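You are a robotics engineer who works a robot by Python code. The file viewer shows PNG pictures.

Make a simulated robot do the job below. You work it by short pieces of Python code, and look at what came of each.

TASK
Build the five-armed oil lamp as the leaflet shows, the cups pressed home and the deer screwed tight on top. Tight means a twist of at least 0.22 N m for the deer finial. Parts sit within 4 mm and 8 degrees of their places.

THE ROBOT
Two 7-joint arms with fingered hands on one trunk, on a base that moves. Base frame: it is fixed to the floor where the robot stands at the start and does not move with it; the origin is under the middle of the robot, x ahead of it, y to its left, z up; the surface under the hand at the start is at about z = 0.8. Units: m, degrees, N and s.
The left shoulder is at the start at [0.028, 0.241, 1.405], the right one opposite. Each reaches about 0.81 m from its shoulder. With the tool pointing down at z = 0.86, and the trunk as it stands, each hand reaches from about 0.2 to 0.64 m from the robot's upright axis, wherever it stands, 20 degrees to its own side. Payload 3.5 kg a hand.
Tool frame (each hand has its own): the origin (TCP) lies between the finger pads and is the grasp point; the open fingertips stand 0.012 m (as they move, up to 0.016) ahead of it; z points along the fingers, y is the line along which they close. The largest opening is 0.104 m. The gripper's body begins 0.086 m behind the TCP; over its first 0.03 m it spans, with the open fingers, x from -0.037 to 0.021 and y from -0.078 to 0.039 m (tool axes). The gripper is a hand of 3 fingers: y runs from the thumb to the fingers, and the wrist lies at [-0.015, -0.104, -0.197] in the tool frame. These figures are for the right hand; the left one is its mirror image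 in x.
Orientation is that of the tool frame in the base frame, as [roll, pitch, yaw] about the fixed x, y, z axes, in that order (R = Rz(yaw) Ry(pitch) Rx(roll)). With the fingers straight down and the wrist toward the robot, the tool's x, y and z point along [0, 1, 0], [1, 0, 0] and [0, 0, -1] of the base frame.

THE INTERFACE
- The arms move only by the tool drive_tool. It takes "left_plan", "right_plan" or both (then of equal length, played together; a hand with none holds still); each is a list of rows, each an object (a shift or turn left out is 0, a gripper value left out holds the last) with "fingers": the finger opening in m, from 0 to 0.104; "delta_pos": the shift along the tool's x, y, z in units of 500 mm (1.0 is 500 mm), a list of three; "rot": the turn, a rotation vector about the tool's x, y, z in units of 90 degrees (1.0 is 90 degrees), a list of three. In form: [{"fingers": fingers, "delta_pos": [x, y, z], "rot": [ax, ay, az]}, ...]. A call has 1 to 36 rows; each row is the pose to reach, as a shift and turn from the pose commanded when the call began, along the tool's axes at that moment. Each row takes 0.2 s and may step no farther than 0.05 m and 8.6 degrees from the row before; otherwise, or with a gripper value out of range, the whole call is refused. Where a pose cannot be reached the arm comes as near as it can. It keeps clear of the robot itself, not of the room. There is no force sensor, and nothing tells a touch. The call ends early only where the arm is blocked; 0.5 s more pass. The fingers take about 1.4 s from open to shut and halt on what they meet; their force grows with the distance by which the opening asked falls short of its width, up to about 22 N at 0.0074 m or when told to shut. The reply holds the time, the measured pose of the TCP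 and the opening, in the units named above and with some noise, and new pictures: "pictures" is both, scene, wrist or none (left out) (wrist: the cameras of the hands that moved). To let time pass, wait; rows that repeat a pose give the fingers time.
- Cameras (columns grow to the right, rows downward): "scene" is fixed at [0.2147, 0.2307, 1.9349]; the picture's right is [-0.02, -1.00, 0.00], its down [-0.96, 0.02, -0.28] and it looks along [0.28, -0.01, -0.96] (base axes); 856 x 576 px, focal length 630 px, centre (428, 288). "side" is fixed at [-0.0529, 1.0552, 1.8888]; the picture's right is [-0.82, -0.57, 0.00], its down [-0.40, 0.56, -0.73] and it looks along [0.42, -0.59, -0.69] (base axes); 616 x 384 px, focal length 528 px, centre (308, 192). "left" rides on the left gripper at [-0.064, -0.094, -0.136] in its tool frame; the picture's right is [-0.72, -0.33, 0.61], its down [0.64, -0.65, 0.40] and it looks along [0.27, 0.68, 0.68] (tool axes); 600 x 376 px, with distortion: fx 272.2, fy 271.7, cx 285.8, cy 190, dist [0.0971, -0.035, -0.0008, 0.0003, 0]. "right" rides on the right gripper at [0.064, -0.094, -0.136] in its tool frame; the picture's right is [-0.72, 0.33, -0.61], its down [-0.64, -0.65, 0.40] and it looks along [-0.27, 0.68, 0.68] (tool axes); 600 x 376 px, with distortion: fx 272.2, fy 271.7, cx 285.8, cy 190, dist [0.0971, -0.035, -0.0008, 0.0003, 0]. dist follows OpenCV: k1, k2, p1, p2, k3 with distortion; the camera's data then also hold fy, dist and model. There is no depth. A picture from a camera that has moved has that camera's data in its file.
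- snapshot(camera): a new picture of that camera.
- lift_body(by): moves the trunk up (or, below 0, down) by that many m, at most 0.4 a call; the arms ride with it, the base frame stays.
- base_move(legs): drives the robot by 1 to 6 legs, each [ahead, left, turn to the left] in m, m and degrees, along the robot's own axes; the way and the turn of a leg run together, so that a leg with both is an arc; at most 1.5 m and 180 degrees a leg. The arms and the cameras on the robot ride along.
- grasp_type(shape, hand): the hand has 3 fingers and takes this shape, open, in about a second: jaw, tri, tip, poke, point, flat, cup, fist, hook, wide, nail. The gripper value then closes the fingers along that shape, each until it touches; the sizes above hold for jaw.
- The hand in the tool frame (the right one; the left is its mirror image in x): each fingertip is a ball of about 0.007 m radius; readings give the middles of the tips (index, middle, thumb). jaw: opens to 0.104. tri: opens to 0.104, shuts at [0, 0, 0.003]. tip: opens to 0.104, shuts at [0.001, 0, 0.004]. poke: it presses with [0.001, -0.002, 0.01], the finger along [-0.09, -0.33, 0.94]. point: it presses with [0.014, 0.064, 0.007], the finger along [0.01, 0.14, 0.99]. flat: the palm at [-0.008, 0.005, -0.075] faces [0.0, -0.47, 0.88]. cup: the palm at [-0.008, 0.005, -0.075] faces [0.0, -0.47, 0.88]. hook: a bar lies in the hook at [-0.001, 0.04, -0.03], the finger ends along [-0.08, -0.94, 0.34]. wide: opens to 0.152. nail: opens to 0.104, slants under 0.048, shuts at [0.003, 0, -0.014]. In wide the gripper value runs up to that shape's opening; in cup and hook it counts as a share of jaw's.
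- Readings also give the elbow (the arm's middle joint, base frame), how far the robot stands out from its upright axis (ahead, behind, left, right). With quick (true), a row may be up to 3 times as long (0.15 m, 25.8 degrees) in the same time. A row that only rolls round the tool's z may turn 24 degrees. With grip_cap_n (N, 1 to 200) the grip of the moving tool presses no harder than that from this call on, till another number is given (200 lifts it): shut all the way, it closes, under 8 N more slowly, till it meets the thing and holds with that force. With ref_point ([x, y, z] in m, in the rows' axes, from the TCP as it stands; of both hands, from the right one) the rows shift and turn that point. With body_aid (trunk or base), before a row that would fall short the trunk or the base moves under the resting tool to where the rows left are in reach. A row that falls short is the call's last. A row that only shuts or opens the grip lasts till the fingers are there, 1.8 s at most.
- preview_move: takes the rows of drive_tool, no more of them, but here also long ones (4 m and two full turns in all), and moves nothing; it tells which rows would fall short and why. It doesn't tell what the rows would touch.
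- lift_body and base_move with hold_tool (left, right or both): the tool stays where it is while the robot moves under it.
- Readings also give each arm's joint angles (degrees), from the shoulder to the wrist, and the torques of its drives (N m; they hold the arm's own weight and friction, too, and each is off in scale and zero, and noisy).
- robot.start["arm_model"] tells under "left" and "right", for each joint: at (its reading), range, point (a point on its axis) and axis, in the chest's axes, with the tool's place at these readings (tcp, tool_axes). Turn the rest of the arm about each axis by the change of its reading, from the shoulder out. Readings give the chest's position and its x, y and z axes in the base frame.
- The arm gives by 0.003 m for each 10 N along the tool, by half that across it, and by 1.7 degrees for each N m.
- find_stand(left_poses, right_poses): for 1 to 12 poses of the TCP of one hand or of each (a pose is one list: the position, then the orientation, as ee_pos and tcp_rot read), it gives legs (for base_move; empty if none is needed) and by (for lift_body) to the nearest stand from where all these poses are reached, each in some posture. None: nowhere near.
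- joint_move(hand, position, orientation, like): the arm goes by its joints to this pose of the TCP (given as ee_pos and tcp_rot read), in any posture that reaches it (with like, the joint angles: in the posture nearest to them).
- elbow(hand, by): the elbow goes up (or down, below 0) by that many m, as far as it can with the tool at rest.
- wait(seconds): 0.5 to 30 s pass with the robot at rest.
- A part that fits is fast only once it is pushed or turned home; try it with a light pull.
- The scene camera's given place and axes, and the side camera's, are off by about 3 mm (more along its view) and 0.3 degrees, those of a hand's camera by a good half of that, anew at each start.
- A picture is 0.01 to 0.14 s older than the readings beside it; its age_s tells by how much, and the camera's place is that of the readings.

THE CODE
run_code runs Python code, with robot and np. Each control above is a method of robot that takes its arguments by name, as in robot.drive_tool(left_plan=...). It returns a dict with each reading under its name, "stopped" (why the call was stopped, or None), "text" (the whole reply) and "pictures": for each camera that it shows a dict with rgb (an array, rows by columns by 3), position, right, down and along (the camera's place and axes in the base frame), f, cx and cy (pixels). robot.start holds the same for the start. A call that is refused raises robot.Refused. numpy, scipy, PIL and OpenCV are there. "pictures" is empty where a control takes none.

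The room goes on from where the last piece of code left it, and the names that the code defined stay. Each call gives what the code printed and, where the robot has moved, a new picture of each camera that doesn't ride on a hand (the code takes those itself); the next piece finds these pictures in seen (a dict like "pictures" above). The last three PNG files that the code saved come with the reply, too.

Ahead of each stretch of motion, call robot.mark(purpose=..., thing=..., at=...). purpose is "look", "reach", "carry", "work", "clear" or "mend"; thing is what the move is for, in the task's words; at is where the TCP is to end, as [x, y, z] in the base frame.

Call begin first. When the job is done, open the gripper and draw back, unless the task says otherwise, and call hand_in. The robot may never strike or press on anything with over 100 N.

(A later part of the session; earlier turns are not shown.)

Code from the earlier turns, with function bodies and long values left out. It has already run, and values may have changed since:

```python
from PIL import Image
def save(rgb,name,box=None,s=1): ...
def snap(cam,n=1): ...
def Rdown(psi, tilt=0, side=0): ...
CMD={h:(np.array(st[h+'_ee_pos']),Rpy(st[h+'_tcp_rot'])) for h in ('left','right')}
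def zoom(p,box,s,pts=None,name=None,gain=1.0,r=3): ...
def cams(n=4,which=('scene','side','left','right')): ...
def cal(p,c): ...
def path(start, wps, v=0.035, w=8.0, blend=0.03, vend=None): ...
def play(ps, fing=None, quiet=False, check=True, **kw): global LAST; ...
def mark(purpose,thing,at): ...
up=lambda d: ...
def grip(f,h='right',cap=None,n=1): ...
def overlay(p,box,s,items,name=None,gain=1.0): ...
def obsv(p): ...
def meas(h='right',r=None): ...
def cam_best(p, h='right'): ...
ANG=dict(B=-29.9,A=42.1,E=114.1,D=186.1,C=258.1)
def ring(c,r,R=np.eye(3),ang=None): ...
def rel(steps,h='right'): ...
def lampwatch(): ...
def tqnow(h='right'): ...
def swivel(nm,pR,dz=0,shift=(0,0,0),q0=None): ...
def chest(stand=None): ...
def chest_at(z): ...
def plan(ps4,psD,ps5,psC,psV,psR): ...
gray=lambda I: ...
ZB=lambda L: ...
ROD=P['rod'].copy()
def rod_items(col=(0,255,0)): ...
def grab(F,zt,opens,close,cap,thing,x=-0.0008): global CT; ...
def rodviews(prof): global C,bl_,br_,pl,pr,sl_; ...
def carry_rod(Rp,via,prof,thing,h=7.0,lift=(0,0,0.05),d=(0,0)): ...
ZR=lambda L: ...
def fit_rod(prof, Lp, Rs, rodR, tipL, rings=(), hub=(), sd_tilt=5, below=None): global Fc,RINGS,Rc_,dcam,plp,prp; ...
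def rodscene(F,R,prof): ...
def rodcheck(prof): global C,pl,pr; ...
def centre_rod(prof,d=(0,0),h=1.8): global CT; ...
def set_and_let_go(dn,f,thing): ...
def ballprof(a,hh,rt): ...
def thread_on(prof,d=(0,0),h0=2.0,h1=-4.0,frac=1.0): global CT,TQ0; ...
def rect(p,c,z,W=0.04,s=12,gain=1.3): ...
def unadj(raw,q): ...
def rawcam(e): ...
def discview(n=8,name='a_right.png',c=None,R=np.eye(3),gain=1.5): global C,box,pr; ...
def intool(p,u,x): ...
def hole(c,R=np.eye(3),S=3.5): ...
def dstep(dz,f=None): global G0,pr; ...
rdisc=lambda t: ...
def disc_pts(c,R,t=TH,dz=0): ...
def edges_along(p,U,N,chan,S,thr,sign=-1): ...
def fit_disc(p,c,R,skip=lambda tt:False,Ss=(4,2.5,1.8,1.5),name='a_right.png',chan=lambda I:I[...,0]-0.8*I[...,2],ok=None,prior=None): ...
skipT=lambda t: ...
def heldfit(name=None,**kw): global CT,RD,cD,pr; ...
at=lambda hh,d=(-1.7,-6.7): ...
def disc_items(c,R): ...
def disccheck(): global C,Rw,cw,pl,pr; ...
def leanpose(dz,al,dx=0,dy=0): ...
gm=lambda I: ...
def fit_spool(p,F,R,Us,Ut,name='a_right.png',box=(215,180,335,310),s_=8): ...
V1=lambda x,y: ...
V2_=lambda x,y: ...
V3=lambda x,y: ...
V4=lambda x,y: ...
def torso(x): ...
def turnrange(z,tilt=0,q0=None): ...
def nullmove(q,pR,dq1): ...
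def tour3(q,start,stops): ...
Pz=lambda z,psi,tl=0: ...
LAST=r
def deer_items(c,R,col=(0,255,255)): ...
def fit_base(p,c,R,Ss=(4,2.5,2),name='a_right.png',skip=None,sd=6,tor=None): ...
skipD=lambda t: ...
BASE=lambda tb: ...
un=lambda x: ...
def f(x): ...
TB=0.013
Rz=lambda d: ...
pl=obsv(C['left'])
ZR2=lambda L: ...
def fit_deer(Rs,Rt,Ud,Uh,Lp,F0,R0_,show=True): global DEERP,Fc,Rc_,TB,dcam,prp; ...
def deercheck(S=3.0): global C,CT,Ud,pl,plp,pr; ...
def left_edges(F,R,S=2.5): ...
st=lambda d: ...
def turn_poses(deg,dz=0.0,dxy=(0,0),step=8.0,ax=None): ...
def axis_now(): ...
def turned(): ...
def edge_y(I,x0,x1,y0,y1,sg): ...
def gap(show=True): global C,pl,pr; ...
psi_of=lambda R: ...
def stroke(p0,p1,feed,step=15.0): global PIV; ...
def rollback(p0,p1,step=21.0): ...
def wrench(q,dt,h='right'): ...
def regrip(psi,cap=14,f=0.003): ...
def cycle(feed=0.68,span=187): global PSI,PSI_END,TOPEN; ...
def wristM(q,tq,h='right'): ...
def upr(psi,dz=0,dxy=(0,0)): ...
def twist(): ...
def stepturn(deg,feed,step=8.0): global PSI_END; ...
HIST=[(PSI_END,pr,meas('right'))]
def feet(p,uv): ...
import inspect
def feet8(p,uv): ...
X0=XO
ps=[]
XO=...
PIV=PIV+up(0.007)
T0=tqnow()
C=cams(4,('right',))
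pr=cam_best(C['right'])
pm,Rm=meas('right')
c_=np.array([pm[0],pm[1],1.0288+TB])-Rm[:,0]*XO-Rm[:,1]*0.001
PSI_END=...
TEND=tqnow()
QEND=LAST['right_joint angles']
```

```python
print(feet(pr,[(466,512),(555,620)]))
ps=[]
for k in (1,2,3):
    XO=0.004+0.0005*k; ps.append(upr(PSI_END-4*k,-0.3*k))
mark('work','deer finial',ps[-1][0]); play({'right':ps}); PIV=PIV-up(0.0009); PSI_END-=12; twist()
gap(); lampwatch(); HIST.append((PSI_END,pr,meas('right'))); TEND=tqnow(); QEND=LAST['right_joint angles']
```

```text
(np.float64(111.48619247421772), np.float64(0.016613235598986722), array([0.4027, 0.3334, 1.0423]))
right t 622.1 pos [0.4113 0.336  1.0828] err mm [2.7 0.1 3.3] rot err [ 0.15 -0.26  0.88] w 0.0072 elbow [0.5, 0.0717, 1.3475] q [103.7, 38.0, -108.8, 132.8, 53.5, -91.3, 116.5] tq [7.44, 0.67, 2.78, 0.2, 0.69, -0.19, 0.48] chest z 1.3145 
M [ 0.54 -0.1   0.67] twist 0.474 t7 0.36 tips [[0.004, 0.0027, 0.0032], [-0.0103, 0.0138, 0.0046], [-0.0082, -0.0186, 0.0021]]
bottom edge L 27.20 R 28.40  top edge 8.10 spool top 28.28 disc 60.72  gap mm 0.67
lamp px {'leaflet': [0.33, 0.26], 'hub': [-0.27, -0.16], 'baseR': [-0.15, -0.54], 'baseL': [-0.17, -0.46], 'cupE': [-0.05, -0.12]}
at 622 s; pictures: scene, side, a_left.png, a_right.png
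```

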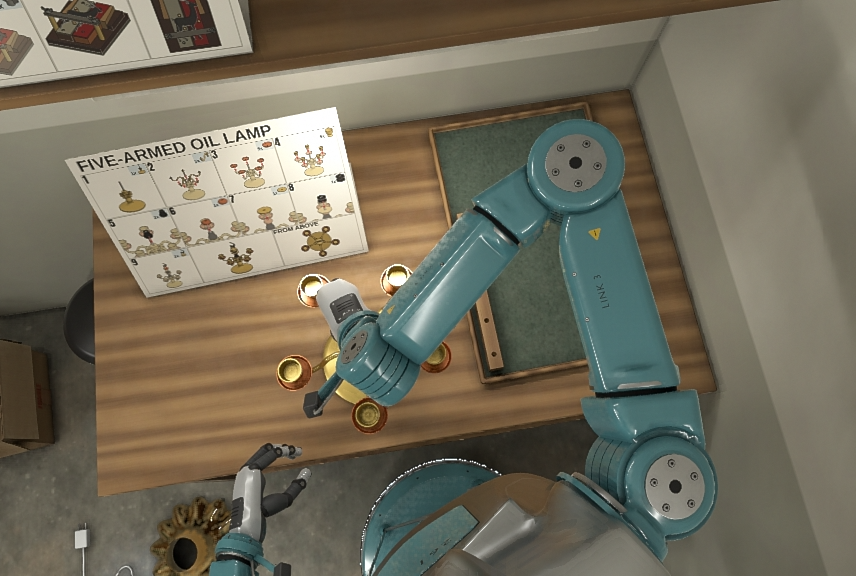

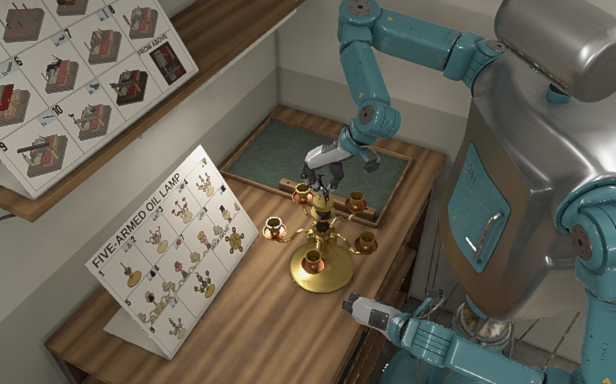

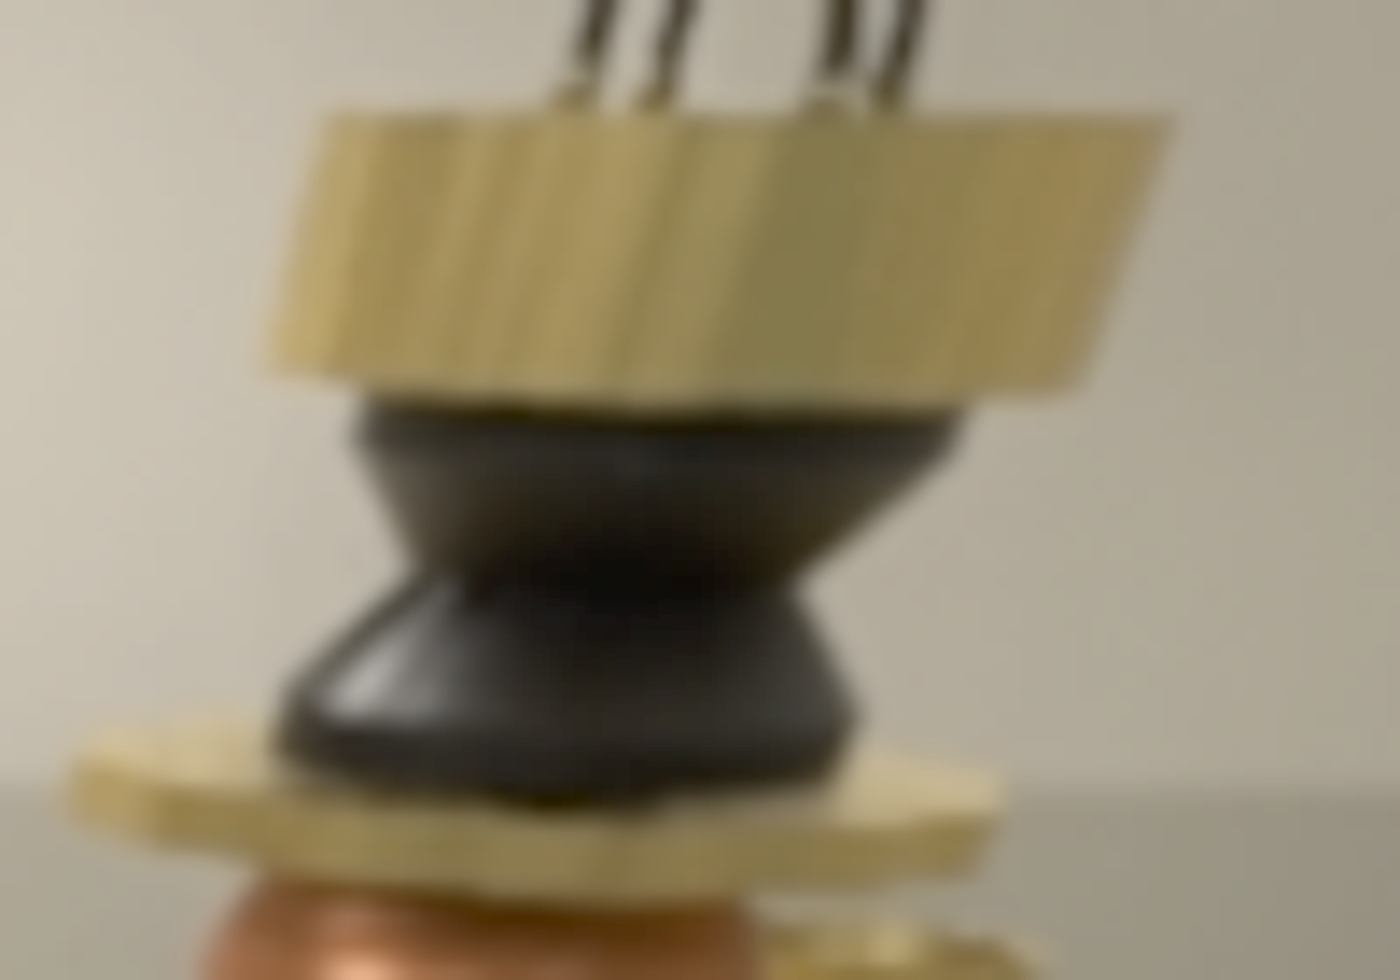

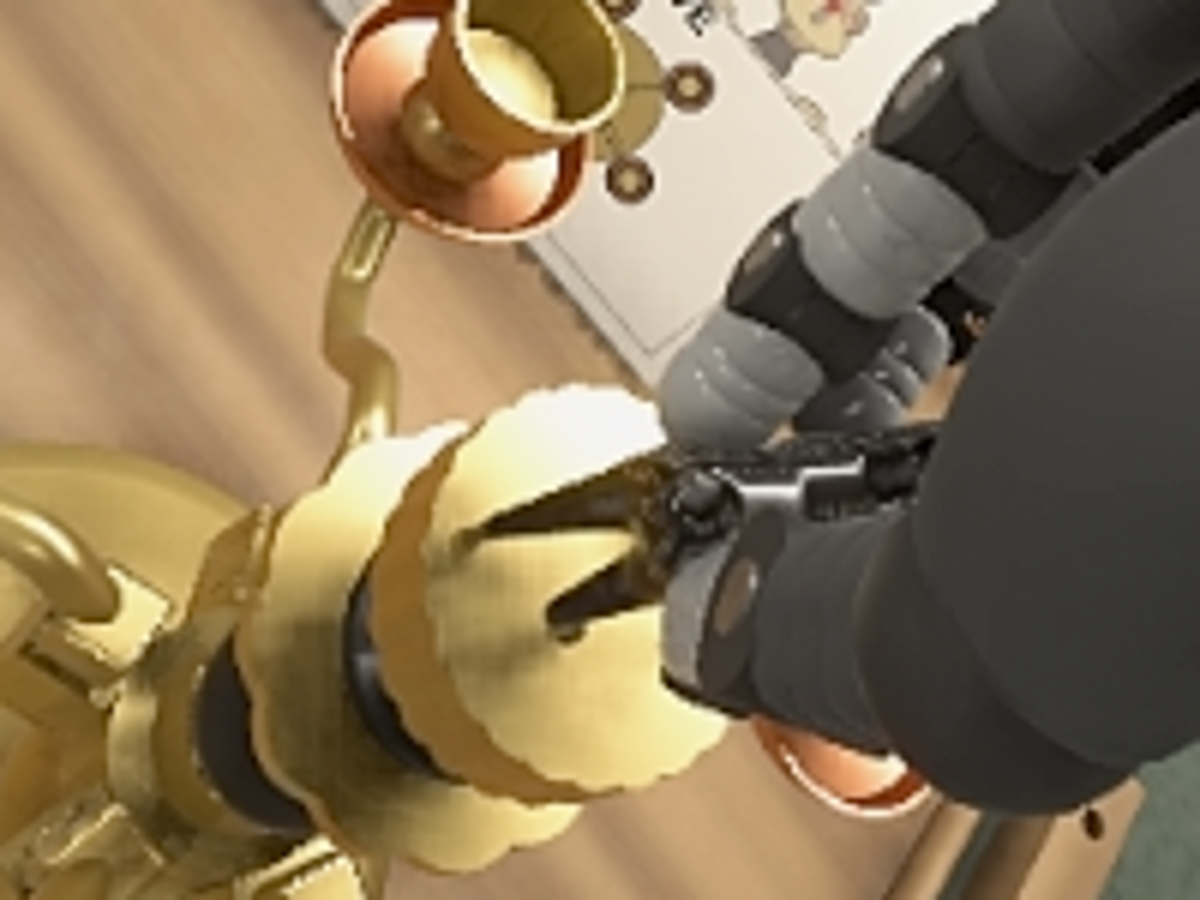

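```python
print(feet(pr,[(466,540),(568,630)]))
p0,R0=CMD['right']
mark('clear','deer finial',p0+up(0.085)); play({'right':[CMD['right']]},{'right':[0.076]},check=False); twist()
x_=wrench(QEND,TEND-tqnow())
ps=rel([(0,0,z) for z in (8,22,42,64,85)])
play({'right':ps})
C=cams(8,('left','right')); pr=cam_best(C['right']); pl=obsv(C['left']); lampwatch()
save(np.array(Image.fromarray(pr['rgb']).resize((1500,940),Image.BICUBIC)),'a_right.png')
zoom(pl,(270,0,600,220),5,name='a_left.png',gain=1.3);
```

```text
(np.float64(109.40852778048465), np.float64(0.01645648430474084), array([0.4028, 0.3333, 1.0423]))
right t 623.9 pos [0.4116 0.3344 1.0801] err mm [ 2.9 -1.5  0.6] rot err [ 0.06 -0.03 -0.03] w 0.0748 elbow [0.5, 0.0717, 1.3482] q [103.3, 37.8, -108.9, 132.6, 53.7, -91.6, 117.3] tq [11.06, -0.77, 4.61, 0.46, -0.32, -0.23, 0.18] chest z 1.3144 
M [-0.39  0.06  0.18] twist -0.008 t7 -0.02 tips [[0.0054, 0.0453, 0.004], [-0.0108, 0.0448, 0.004], [-0.0015, -0.0454, 0.0029]]
F [-0.7 -0.5 -6.5] M [-0.02  0.04 -0.49] res [-0.99  1.19  0.24 -0.24  0.04 -0.01 -0.01] sd [0.63 0.7  0.8  0.1  0.1  0.07]
right t 625.4 pos [0.4118 0.335  1.1664] err mm [ 3.2 -0.9  1.9] rot err [ 0.05 -0.03  0.03] w 0.0748 elbow [0.4914, 0.0573, 1.3944] q [113.2, 39.7, -100.2, 132.4, 68.6, -95.1, 110.8] tq [10.23, -1.53, 4.61, -0.97, -0.33, -0.22, 0.17] chest z 1.3151 
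lamp px {'leaflet': [0.21, 0.28], 'hub': [-0.28, -0.13], 'baseR': [-0.14, -0.47], 'baseL': [-0.14, -0.41], 'cupE': [-0.12, -0.08]}
at 625 s; pictures: scene, side, a_right.png, a_left.png
```

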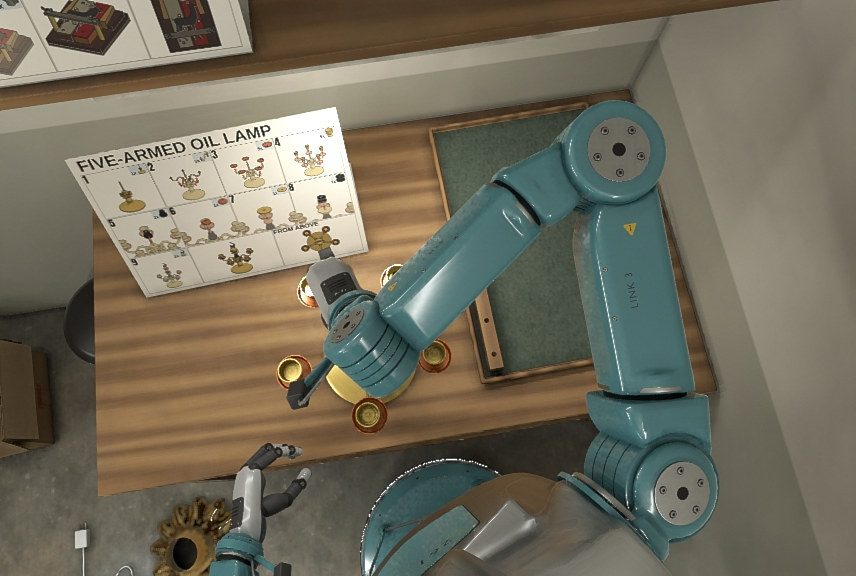

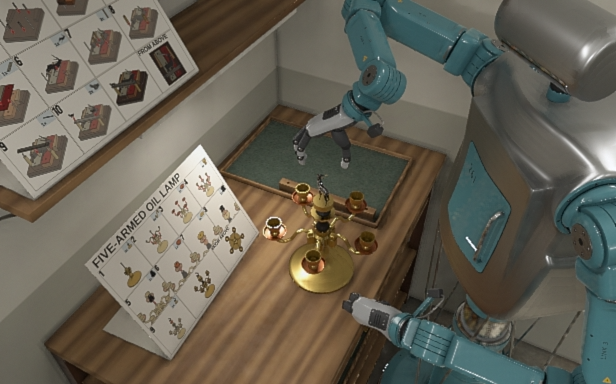

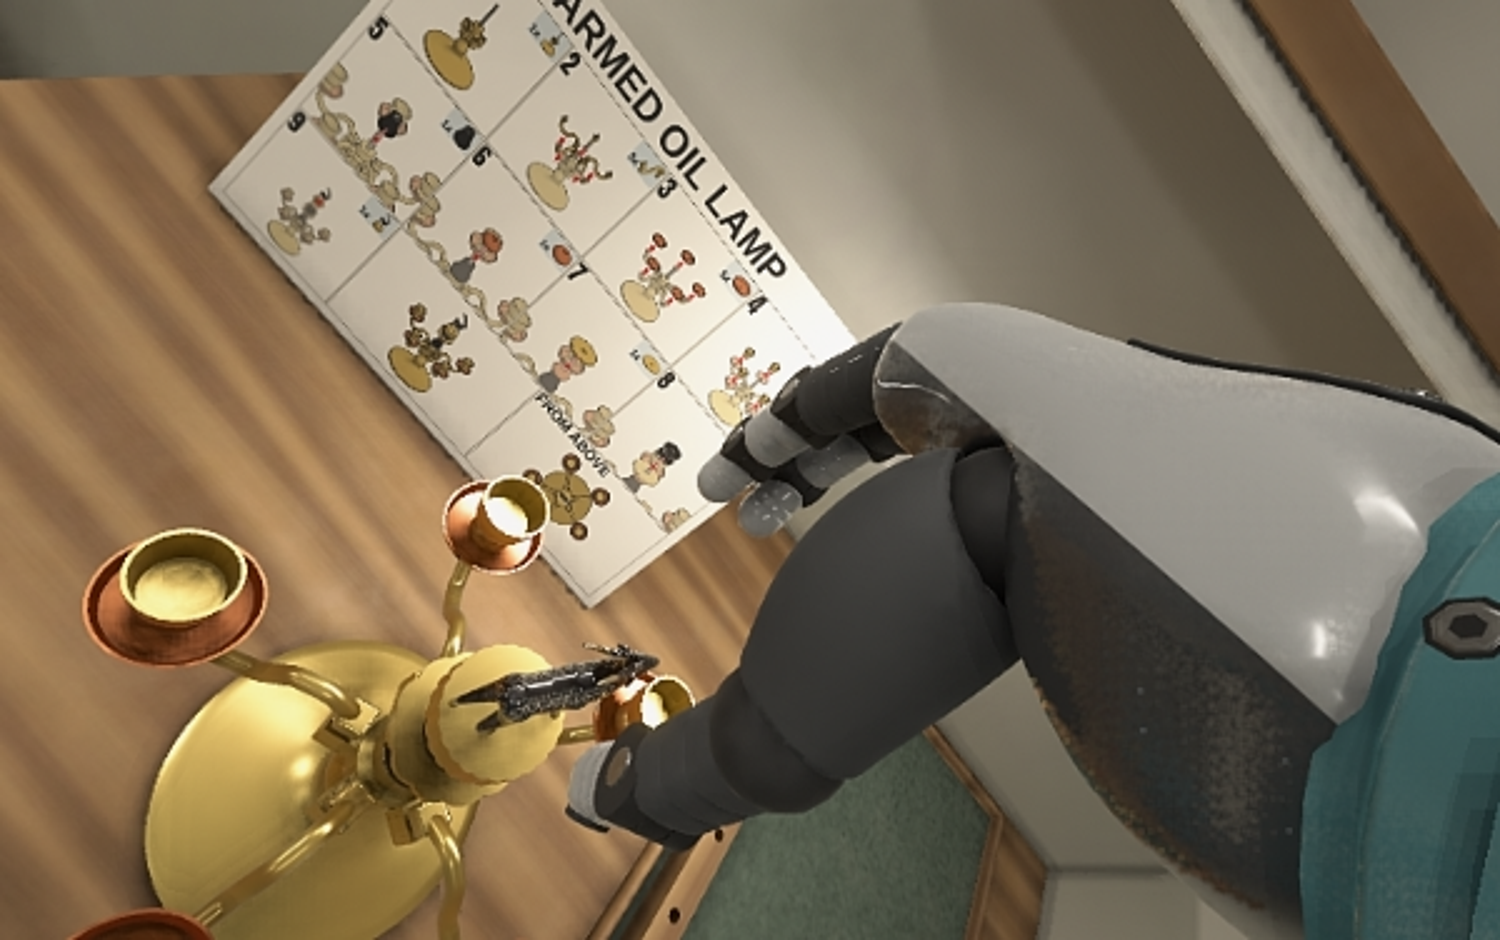

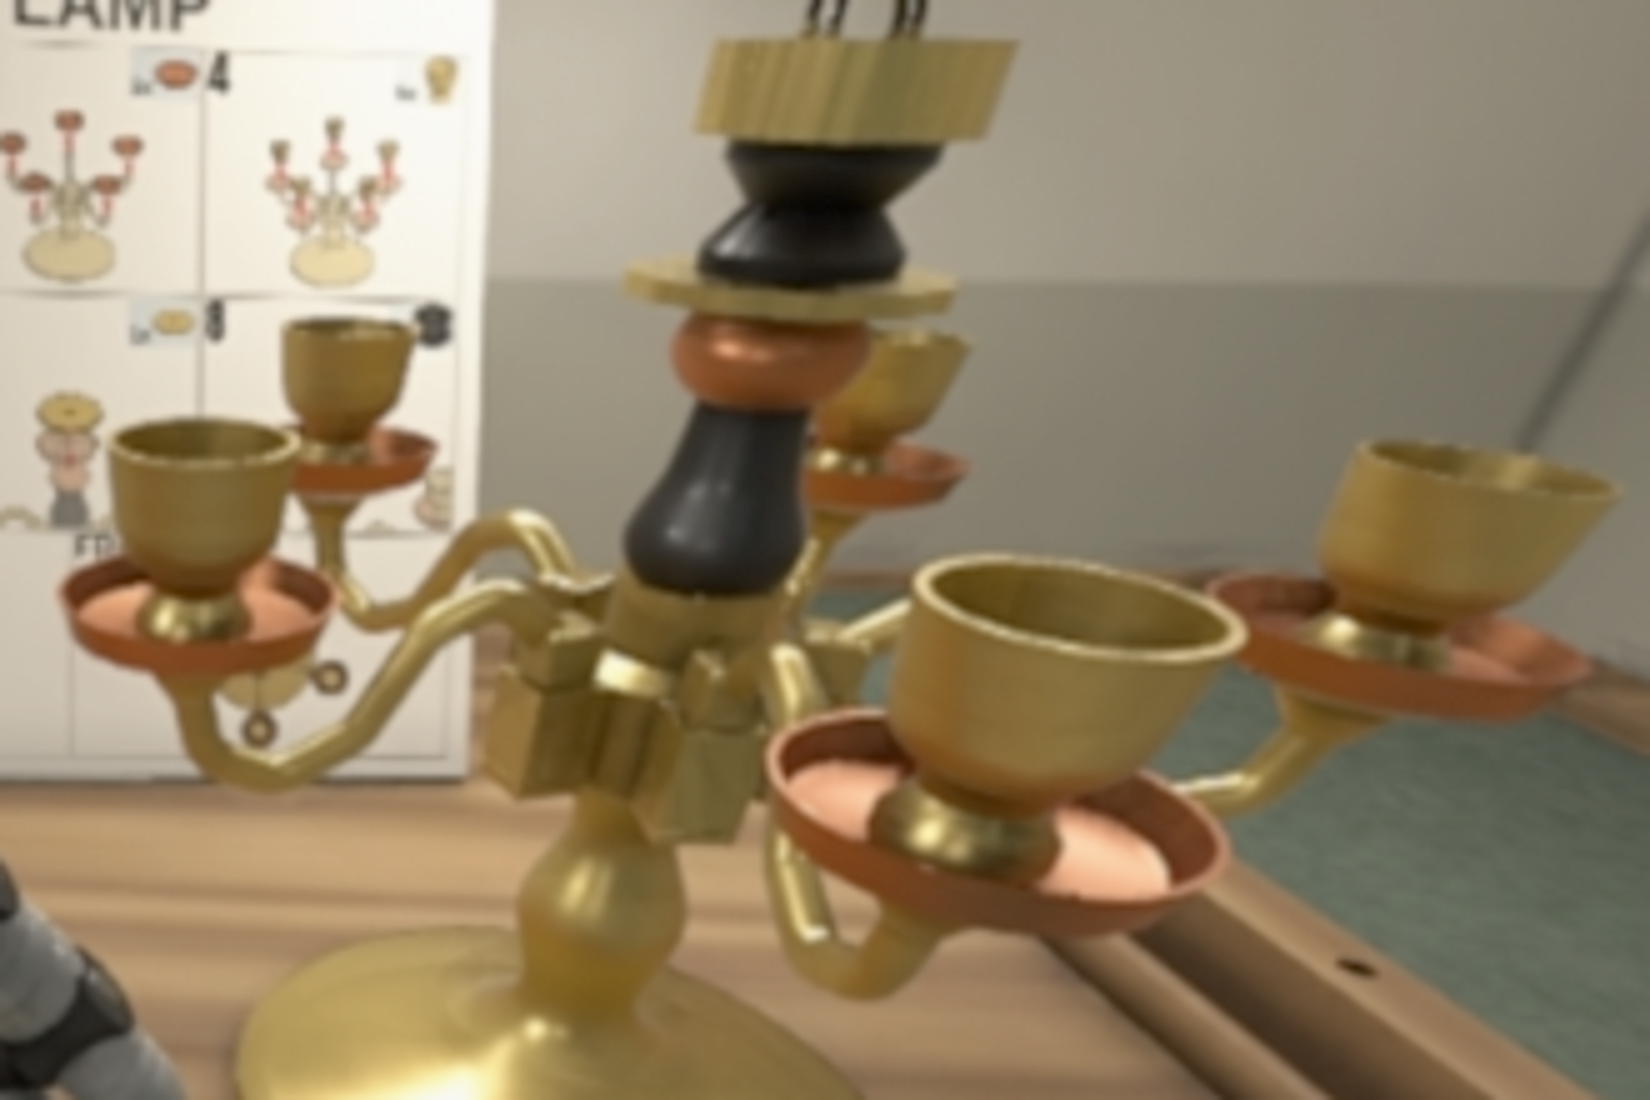

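```python
q0=np.array(LAST['right_joint angles'])
for tgt,psi in [((0.44,0.20,1.19),100),((0.46,0.20,1.19),120),((0.36,0.27,1.24),60),((0.32,0.33,1.22),40),((0.30,0.33,1.20),60),((0.48,0.22,1.19),70)]:
    print(tgt,psi); tour3(q0,CMD['right'],[('x',[(np.array(tgt),Rdown(psi))])])
```

```text
(0.44, 0.2, 1.19) 100
  x      maxerr 0.5 marg 2 wall: elbow 0.110 wrist 0.372 [116.  88. -97. 132. 110. -65. -13.] elbow [ 0.43 -0.17  1.33]
(0.46, 0.2, 1.19) 120
  x      maxerr 0.2 marg 4 wall: elbow 0.130 wrist 0.382 [113.  82. -97. 119. 123. -72. -42.] elbow [ 0.45 -0.15  1.33]
(0.36, 0.27, 1.24) 60
  x      maxerr 11.8 marg 2 wall: elbow 0.224 wrist 0.476 [125.  59. -88. 142.  91. -81.  69.] elbow [ 0.48 -0.05  1.41]
(0.32, 0.33, 1.22) 40
  x      maxerr 0.0 marg 4 wall: elbow 0.334 wrist 0.554 [121.  33. -89. 140.  82. -95. 109.] elbow [0.47 0.08 1.44]
(0.3, 0.33, 1.2) 60
  x      maxerr 8.2 marg 2 wall: elbow 0.331 wrist 0.544 [117.  37. -90. 142.  78. -84.  91.] elbow [0.48 0.07 1.42]
(0.48, 0.22, 1.19) 70
  x      maxerr 0.2 marg 4 wall: elbow 0.122 wrist 0.391 [118.  85. -98. 134.  88. -66.  25.] elbow [ 0.44 -0.16  1.33]
at 625 s; pictures: none, as the robot has not moved
```

```python
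PR_TOP=pr; PL_TOP=pl
tgt=(np.array([0.325,0.335,1.22]),Rdown(36))
psr=path(CMD['right'],[tgt],v=0.025)
pL,RL=CMD['left']; psl=path(CMD['left'],[(pL+np.array([-0.025,0.01,0.0]),RL)],v=0.025)
mark('clear','oil lamp',tgt[0])
play({'right':psr,'left':psl},{'right':0.09,'left':0.06})
C=cams(8,('left','right')); pr=cam_best(C['right']); pl=obsv(C['left'])
ps_=snap('scene',8); sd_=snap('side',8)
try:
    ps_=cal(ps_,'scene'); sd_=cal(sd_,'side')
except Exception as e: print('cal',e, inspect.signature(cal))
cups=[np.array([ROD[0]+0.115*np.cos(np.radians(a_)),ROD[1]+0.115*np.sin(np.radians(a_)),0.983]) for a_ in ANG.values()]
its=[((0,255,255),[ring(c,0.0155,np.eye(3)) for c in cups],99)]
overlay(PL_TOP,(270,0,600,220),5,its,name='a_left.png',gain=1.3)
overlay(pr,(0,100,400,376),4,its,name='a_right.png',gain=1.1)
overlay(sd_,(240,150,400,310),7,its,name='a_side.png',gain=1.1);
```

```text
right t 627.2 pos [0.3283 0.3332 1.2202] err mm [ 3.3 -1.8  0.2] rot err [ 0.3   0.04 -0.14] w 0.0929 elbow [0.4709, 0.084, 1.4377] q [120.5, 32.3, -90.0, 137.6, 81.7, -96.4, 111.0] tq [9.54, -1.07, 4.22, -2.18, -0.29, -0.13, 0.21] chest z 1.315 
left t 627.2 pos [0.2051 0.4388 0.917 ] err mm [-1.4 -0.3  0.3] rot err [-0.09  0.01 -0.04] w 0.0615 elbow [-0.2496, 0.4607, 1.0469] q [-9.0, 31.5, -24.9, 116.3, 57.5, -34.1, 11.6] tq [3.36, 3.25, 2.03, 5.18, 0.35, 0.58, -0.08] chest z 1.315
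at 627 s; pictures: scene, side, a_left.png, a_right.png, a_side.png
```

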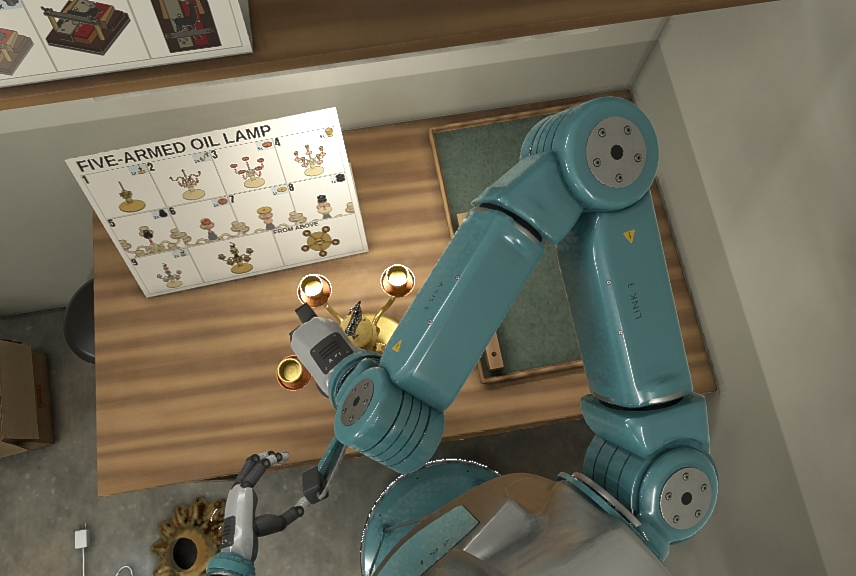

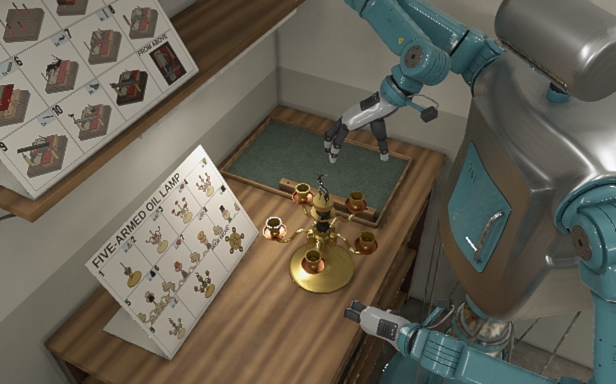

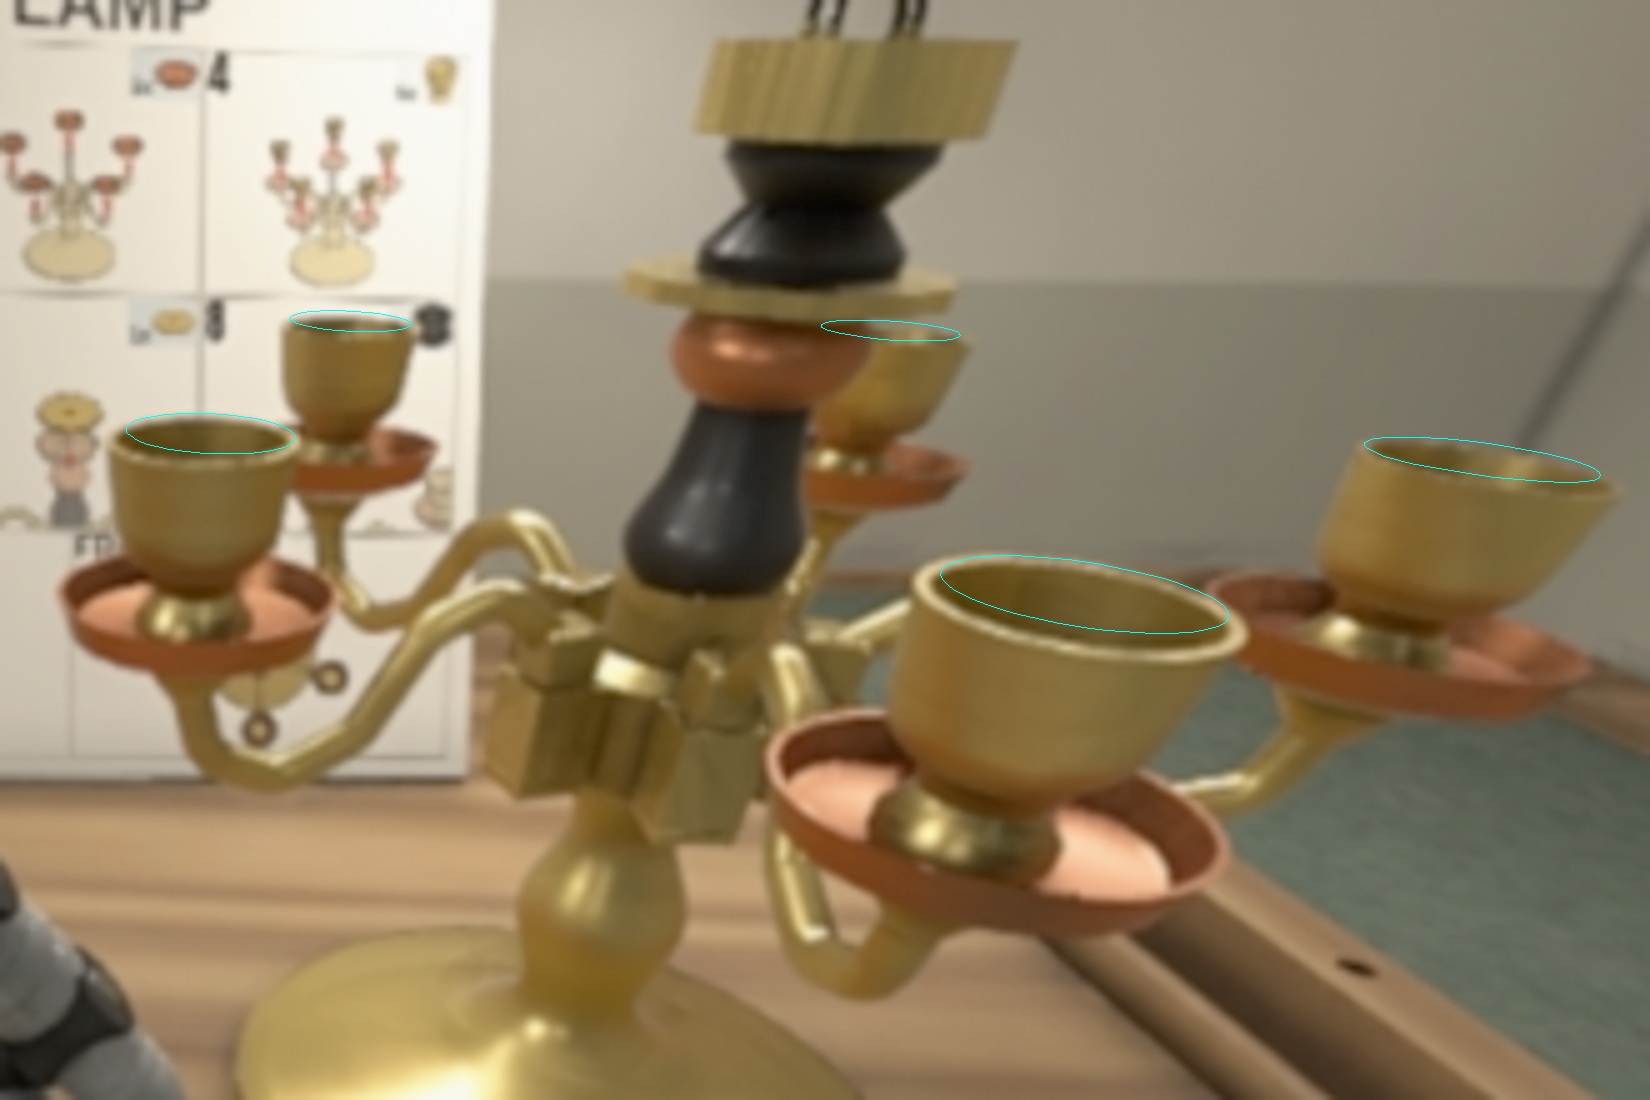

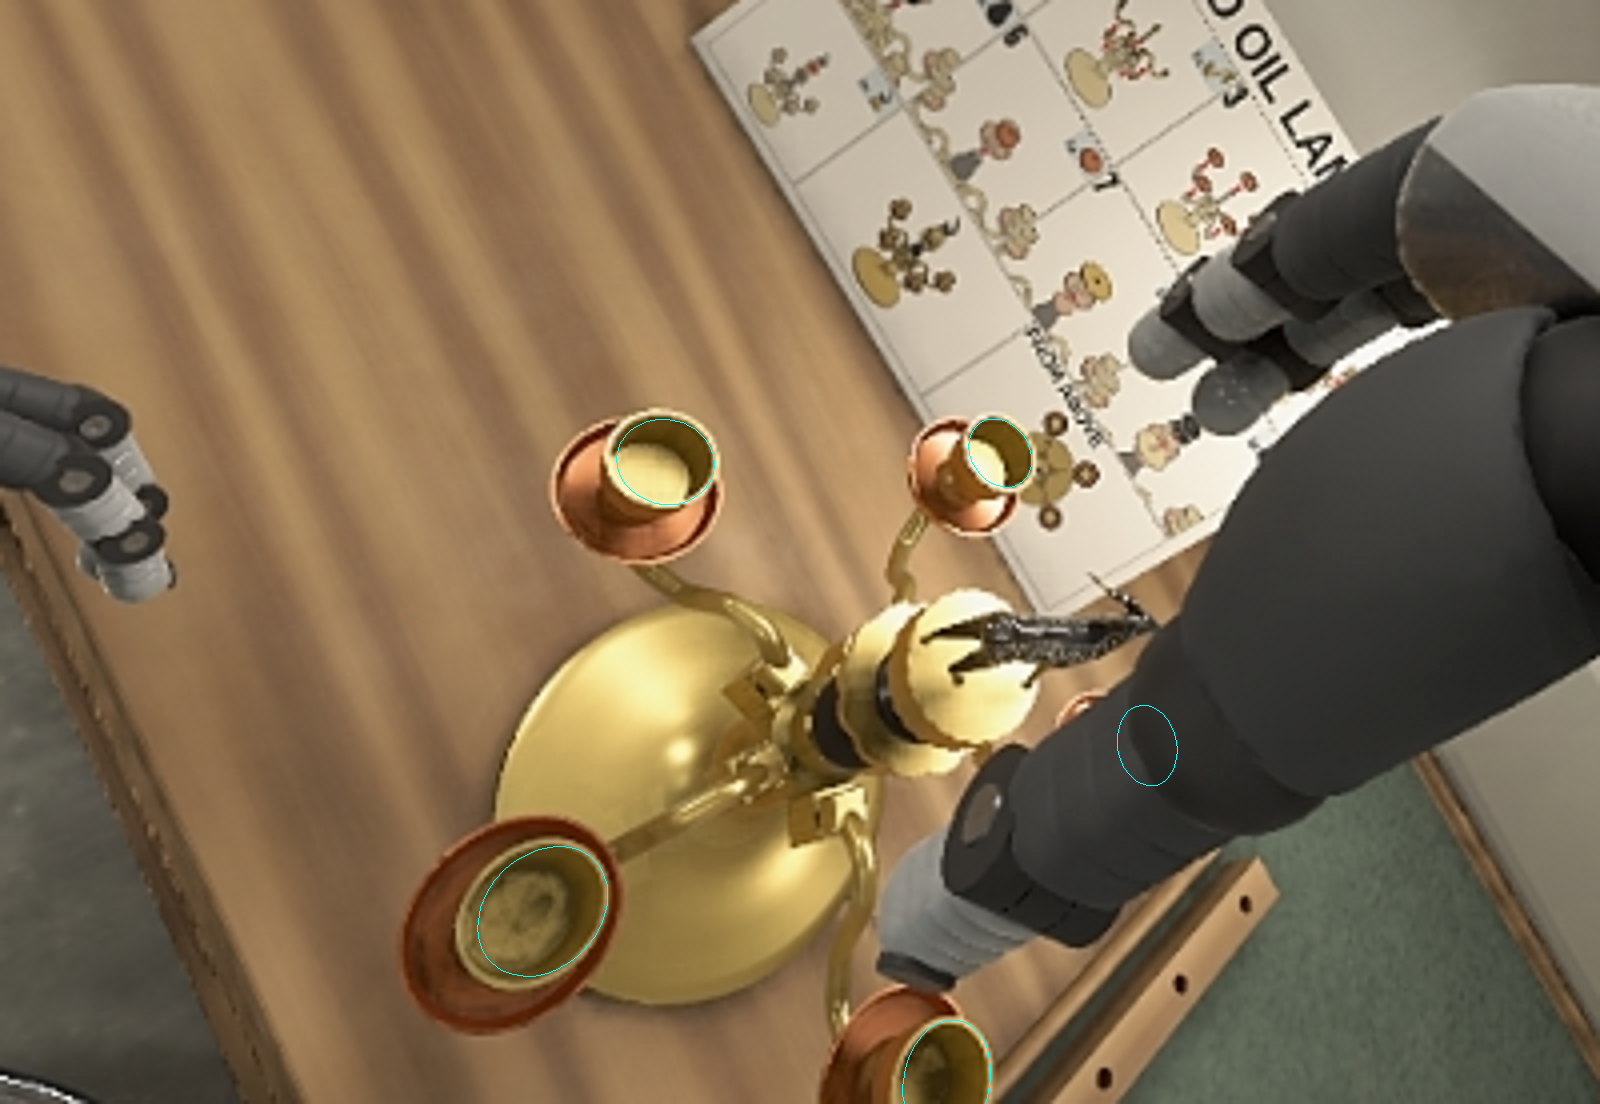

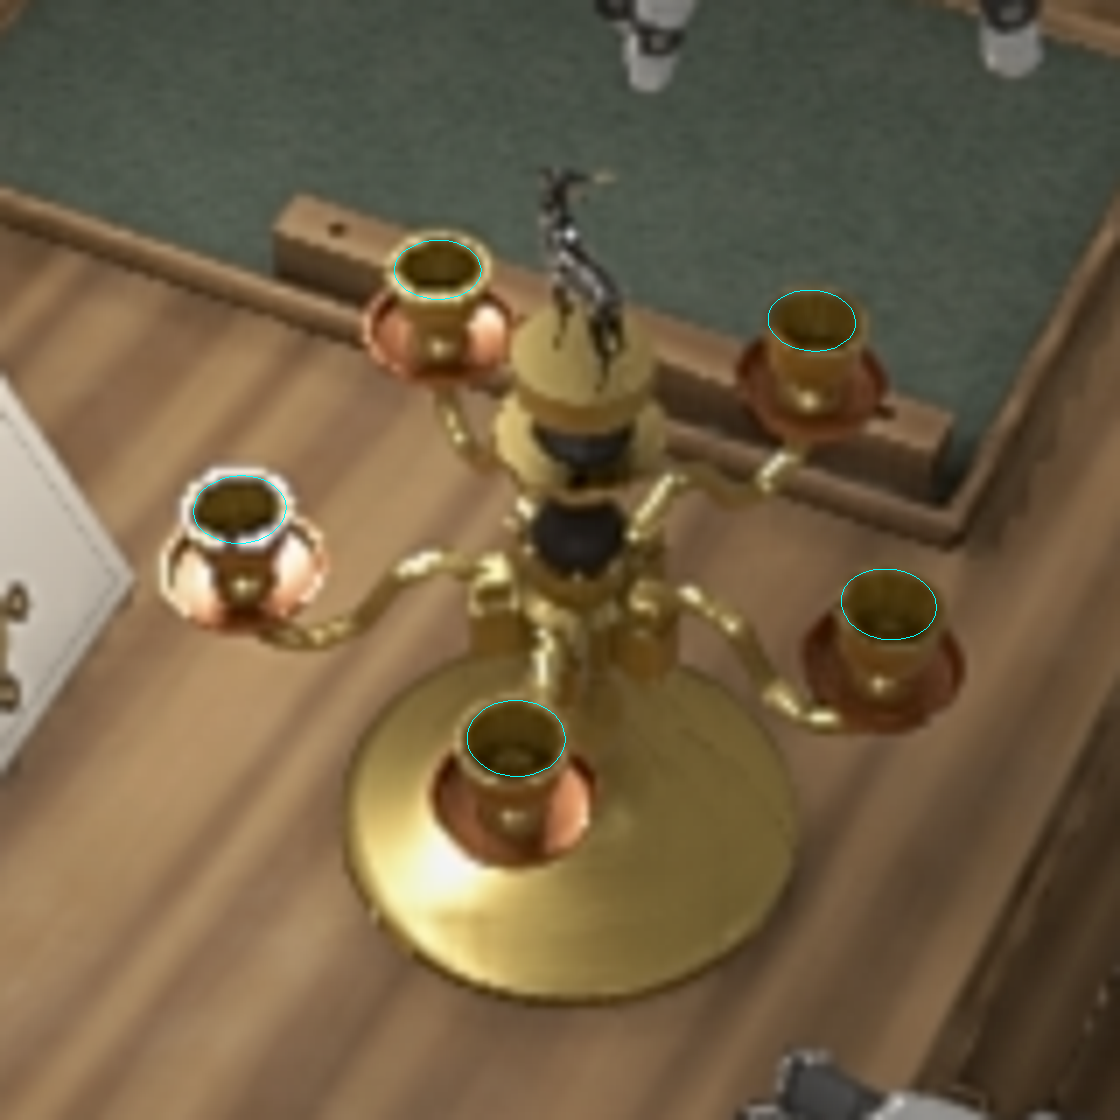

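Request:
hand_in()

```text
Handed in.
```

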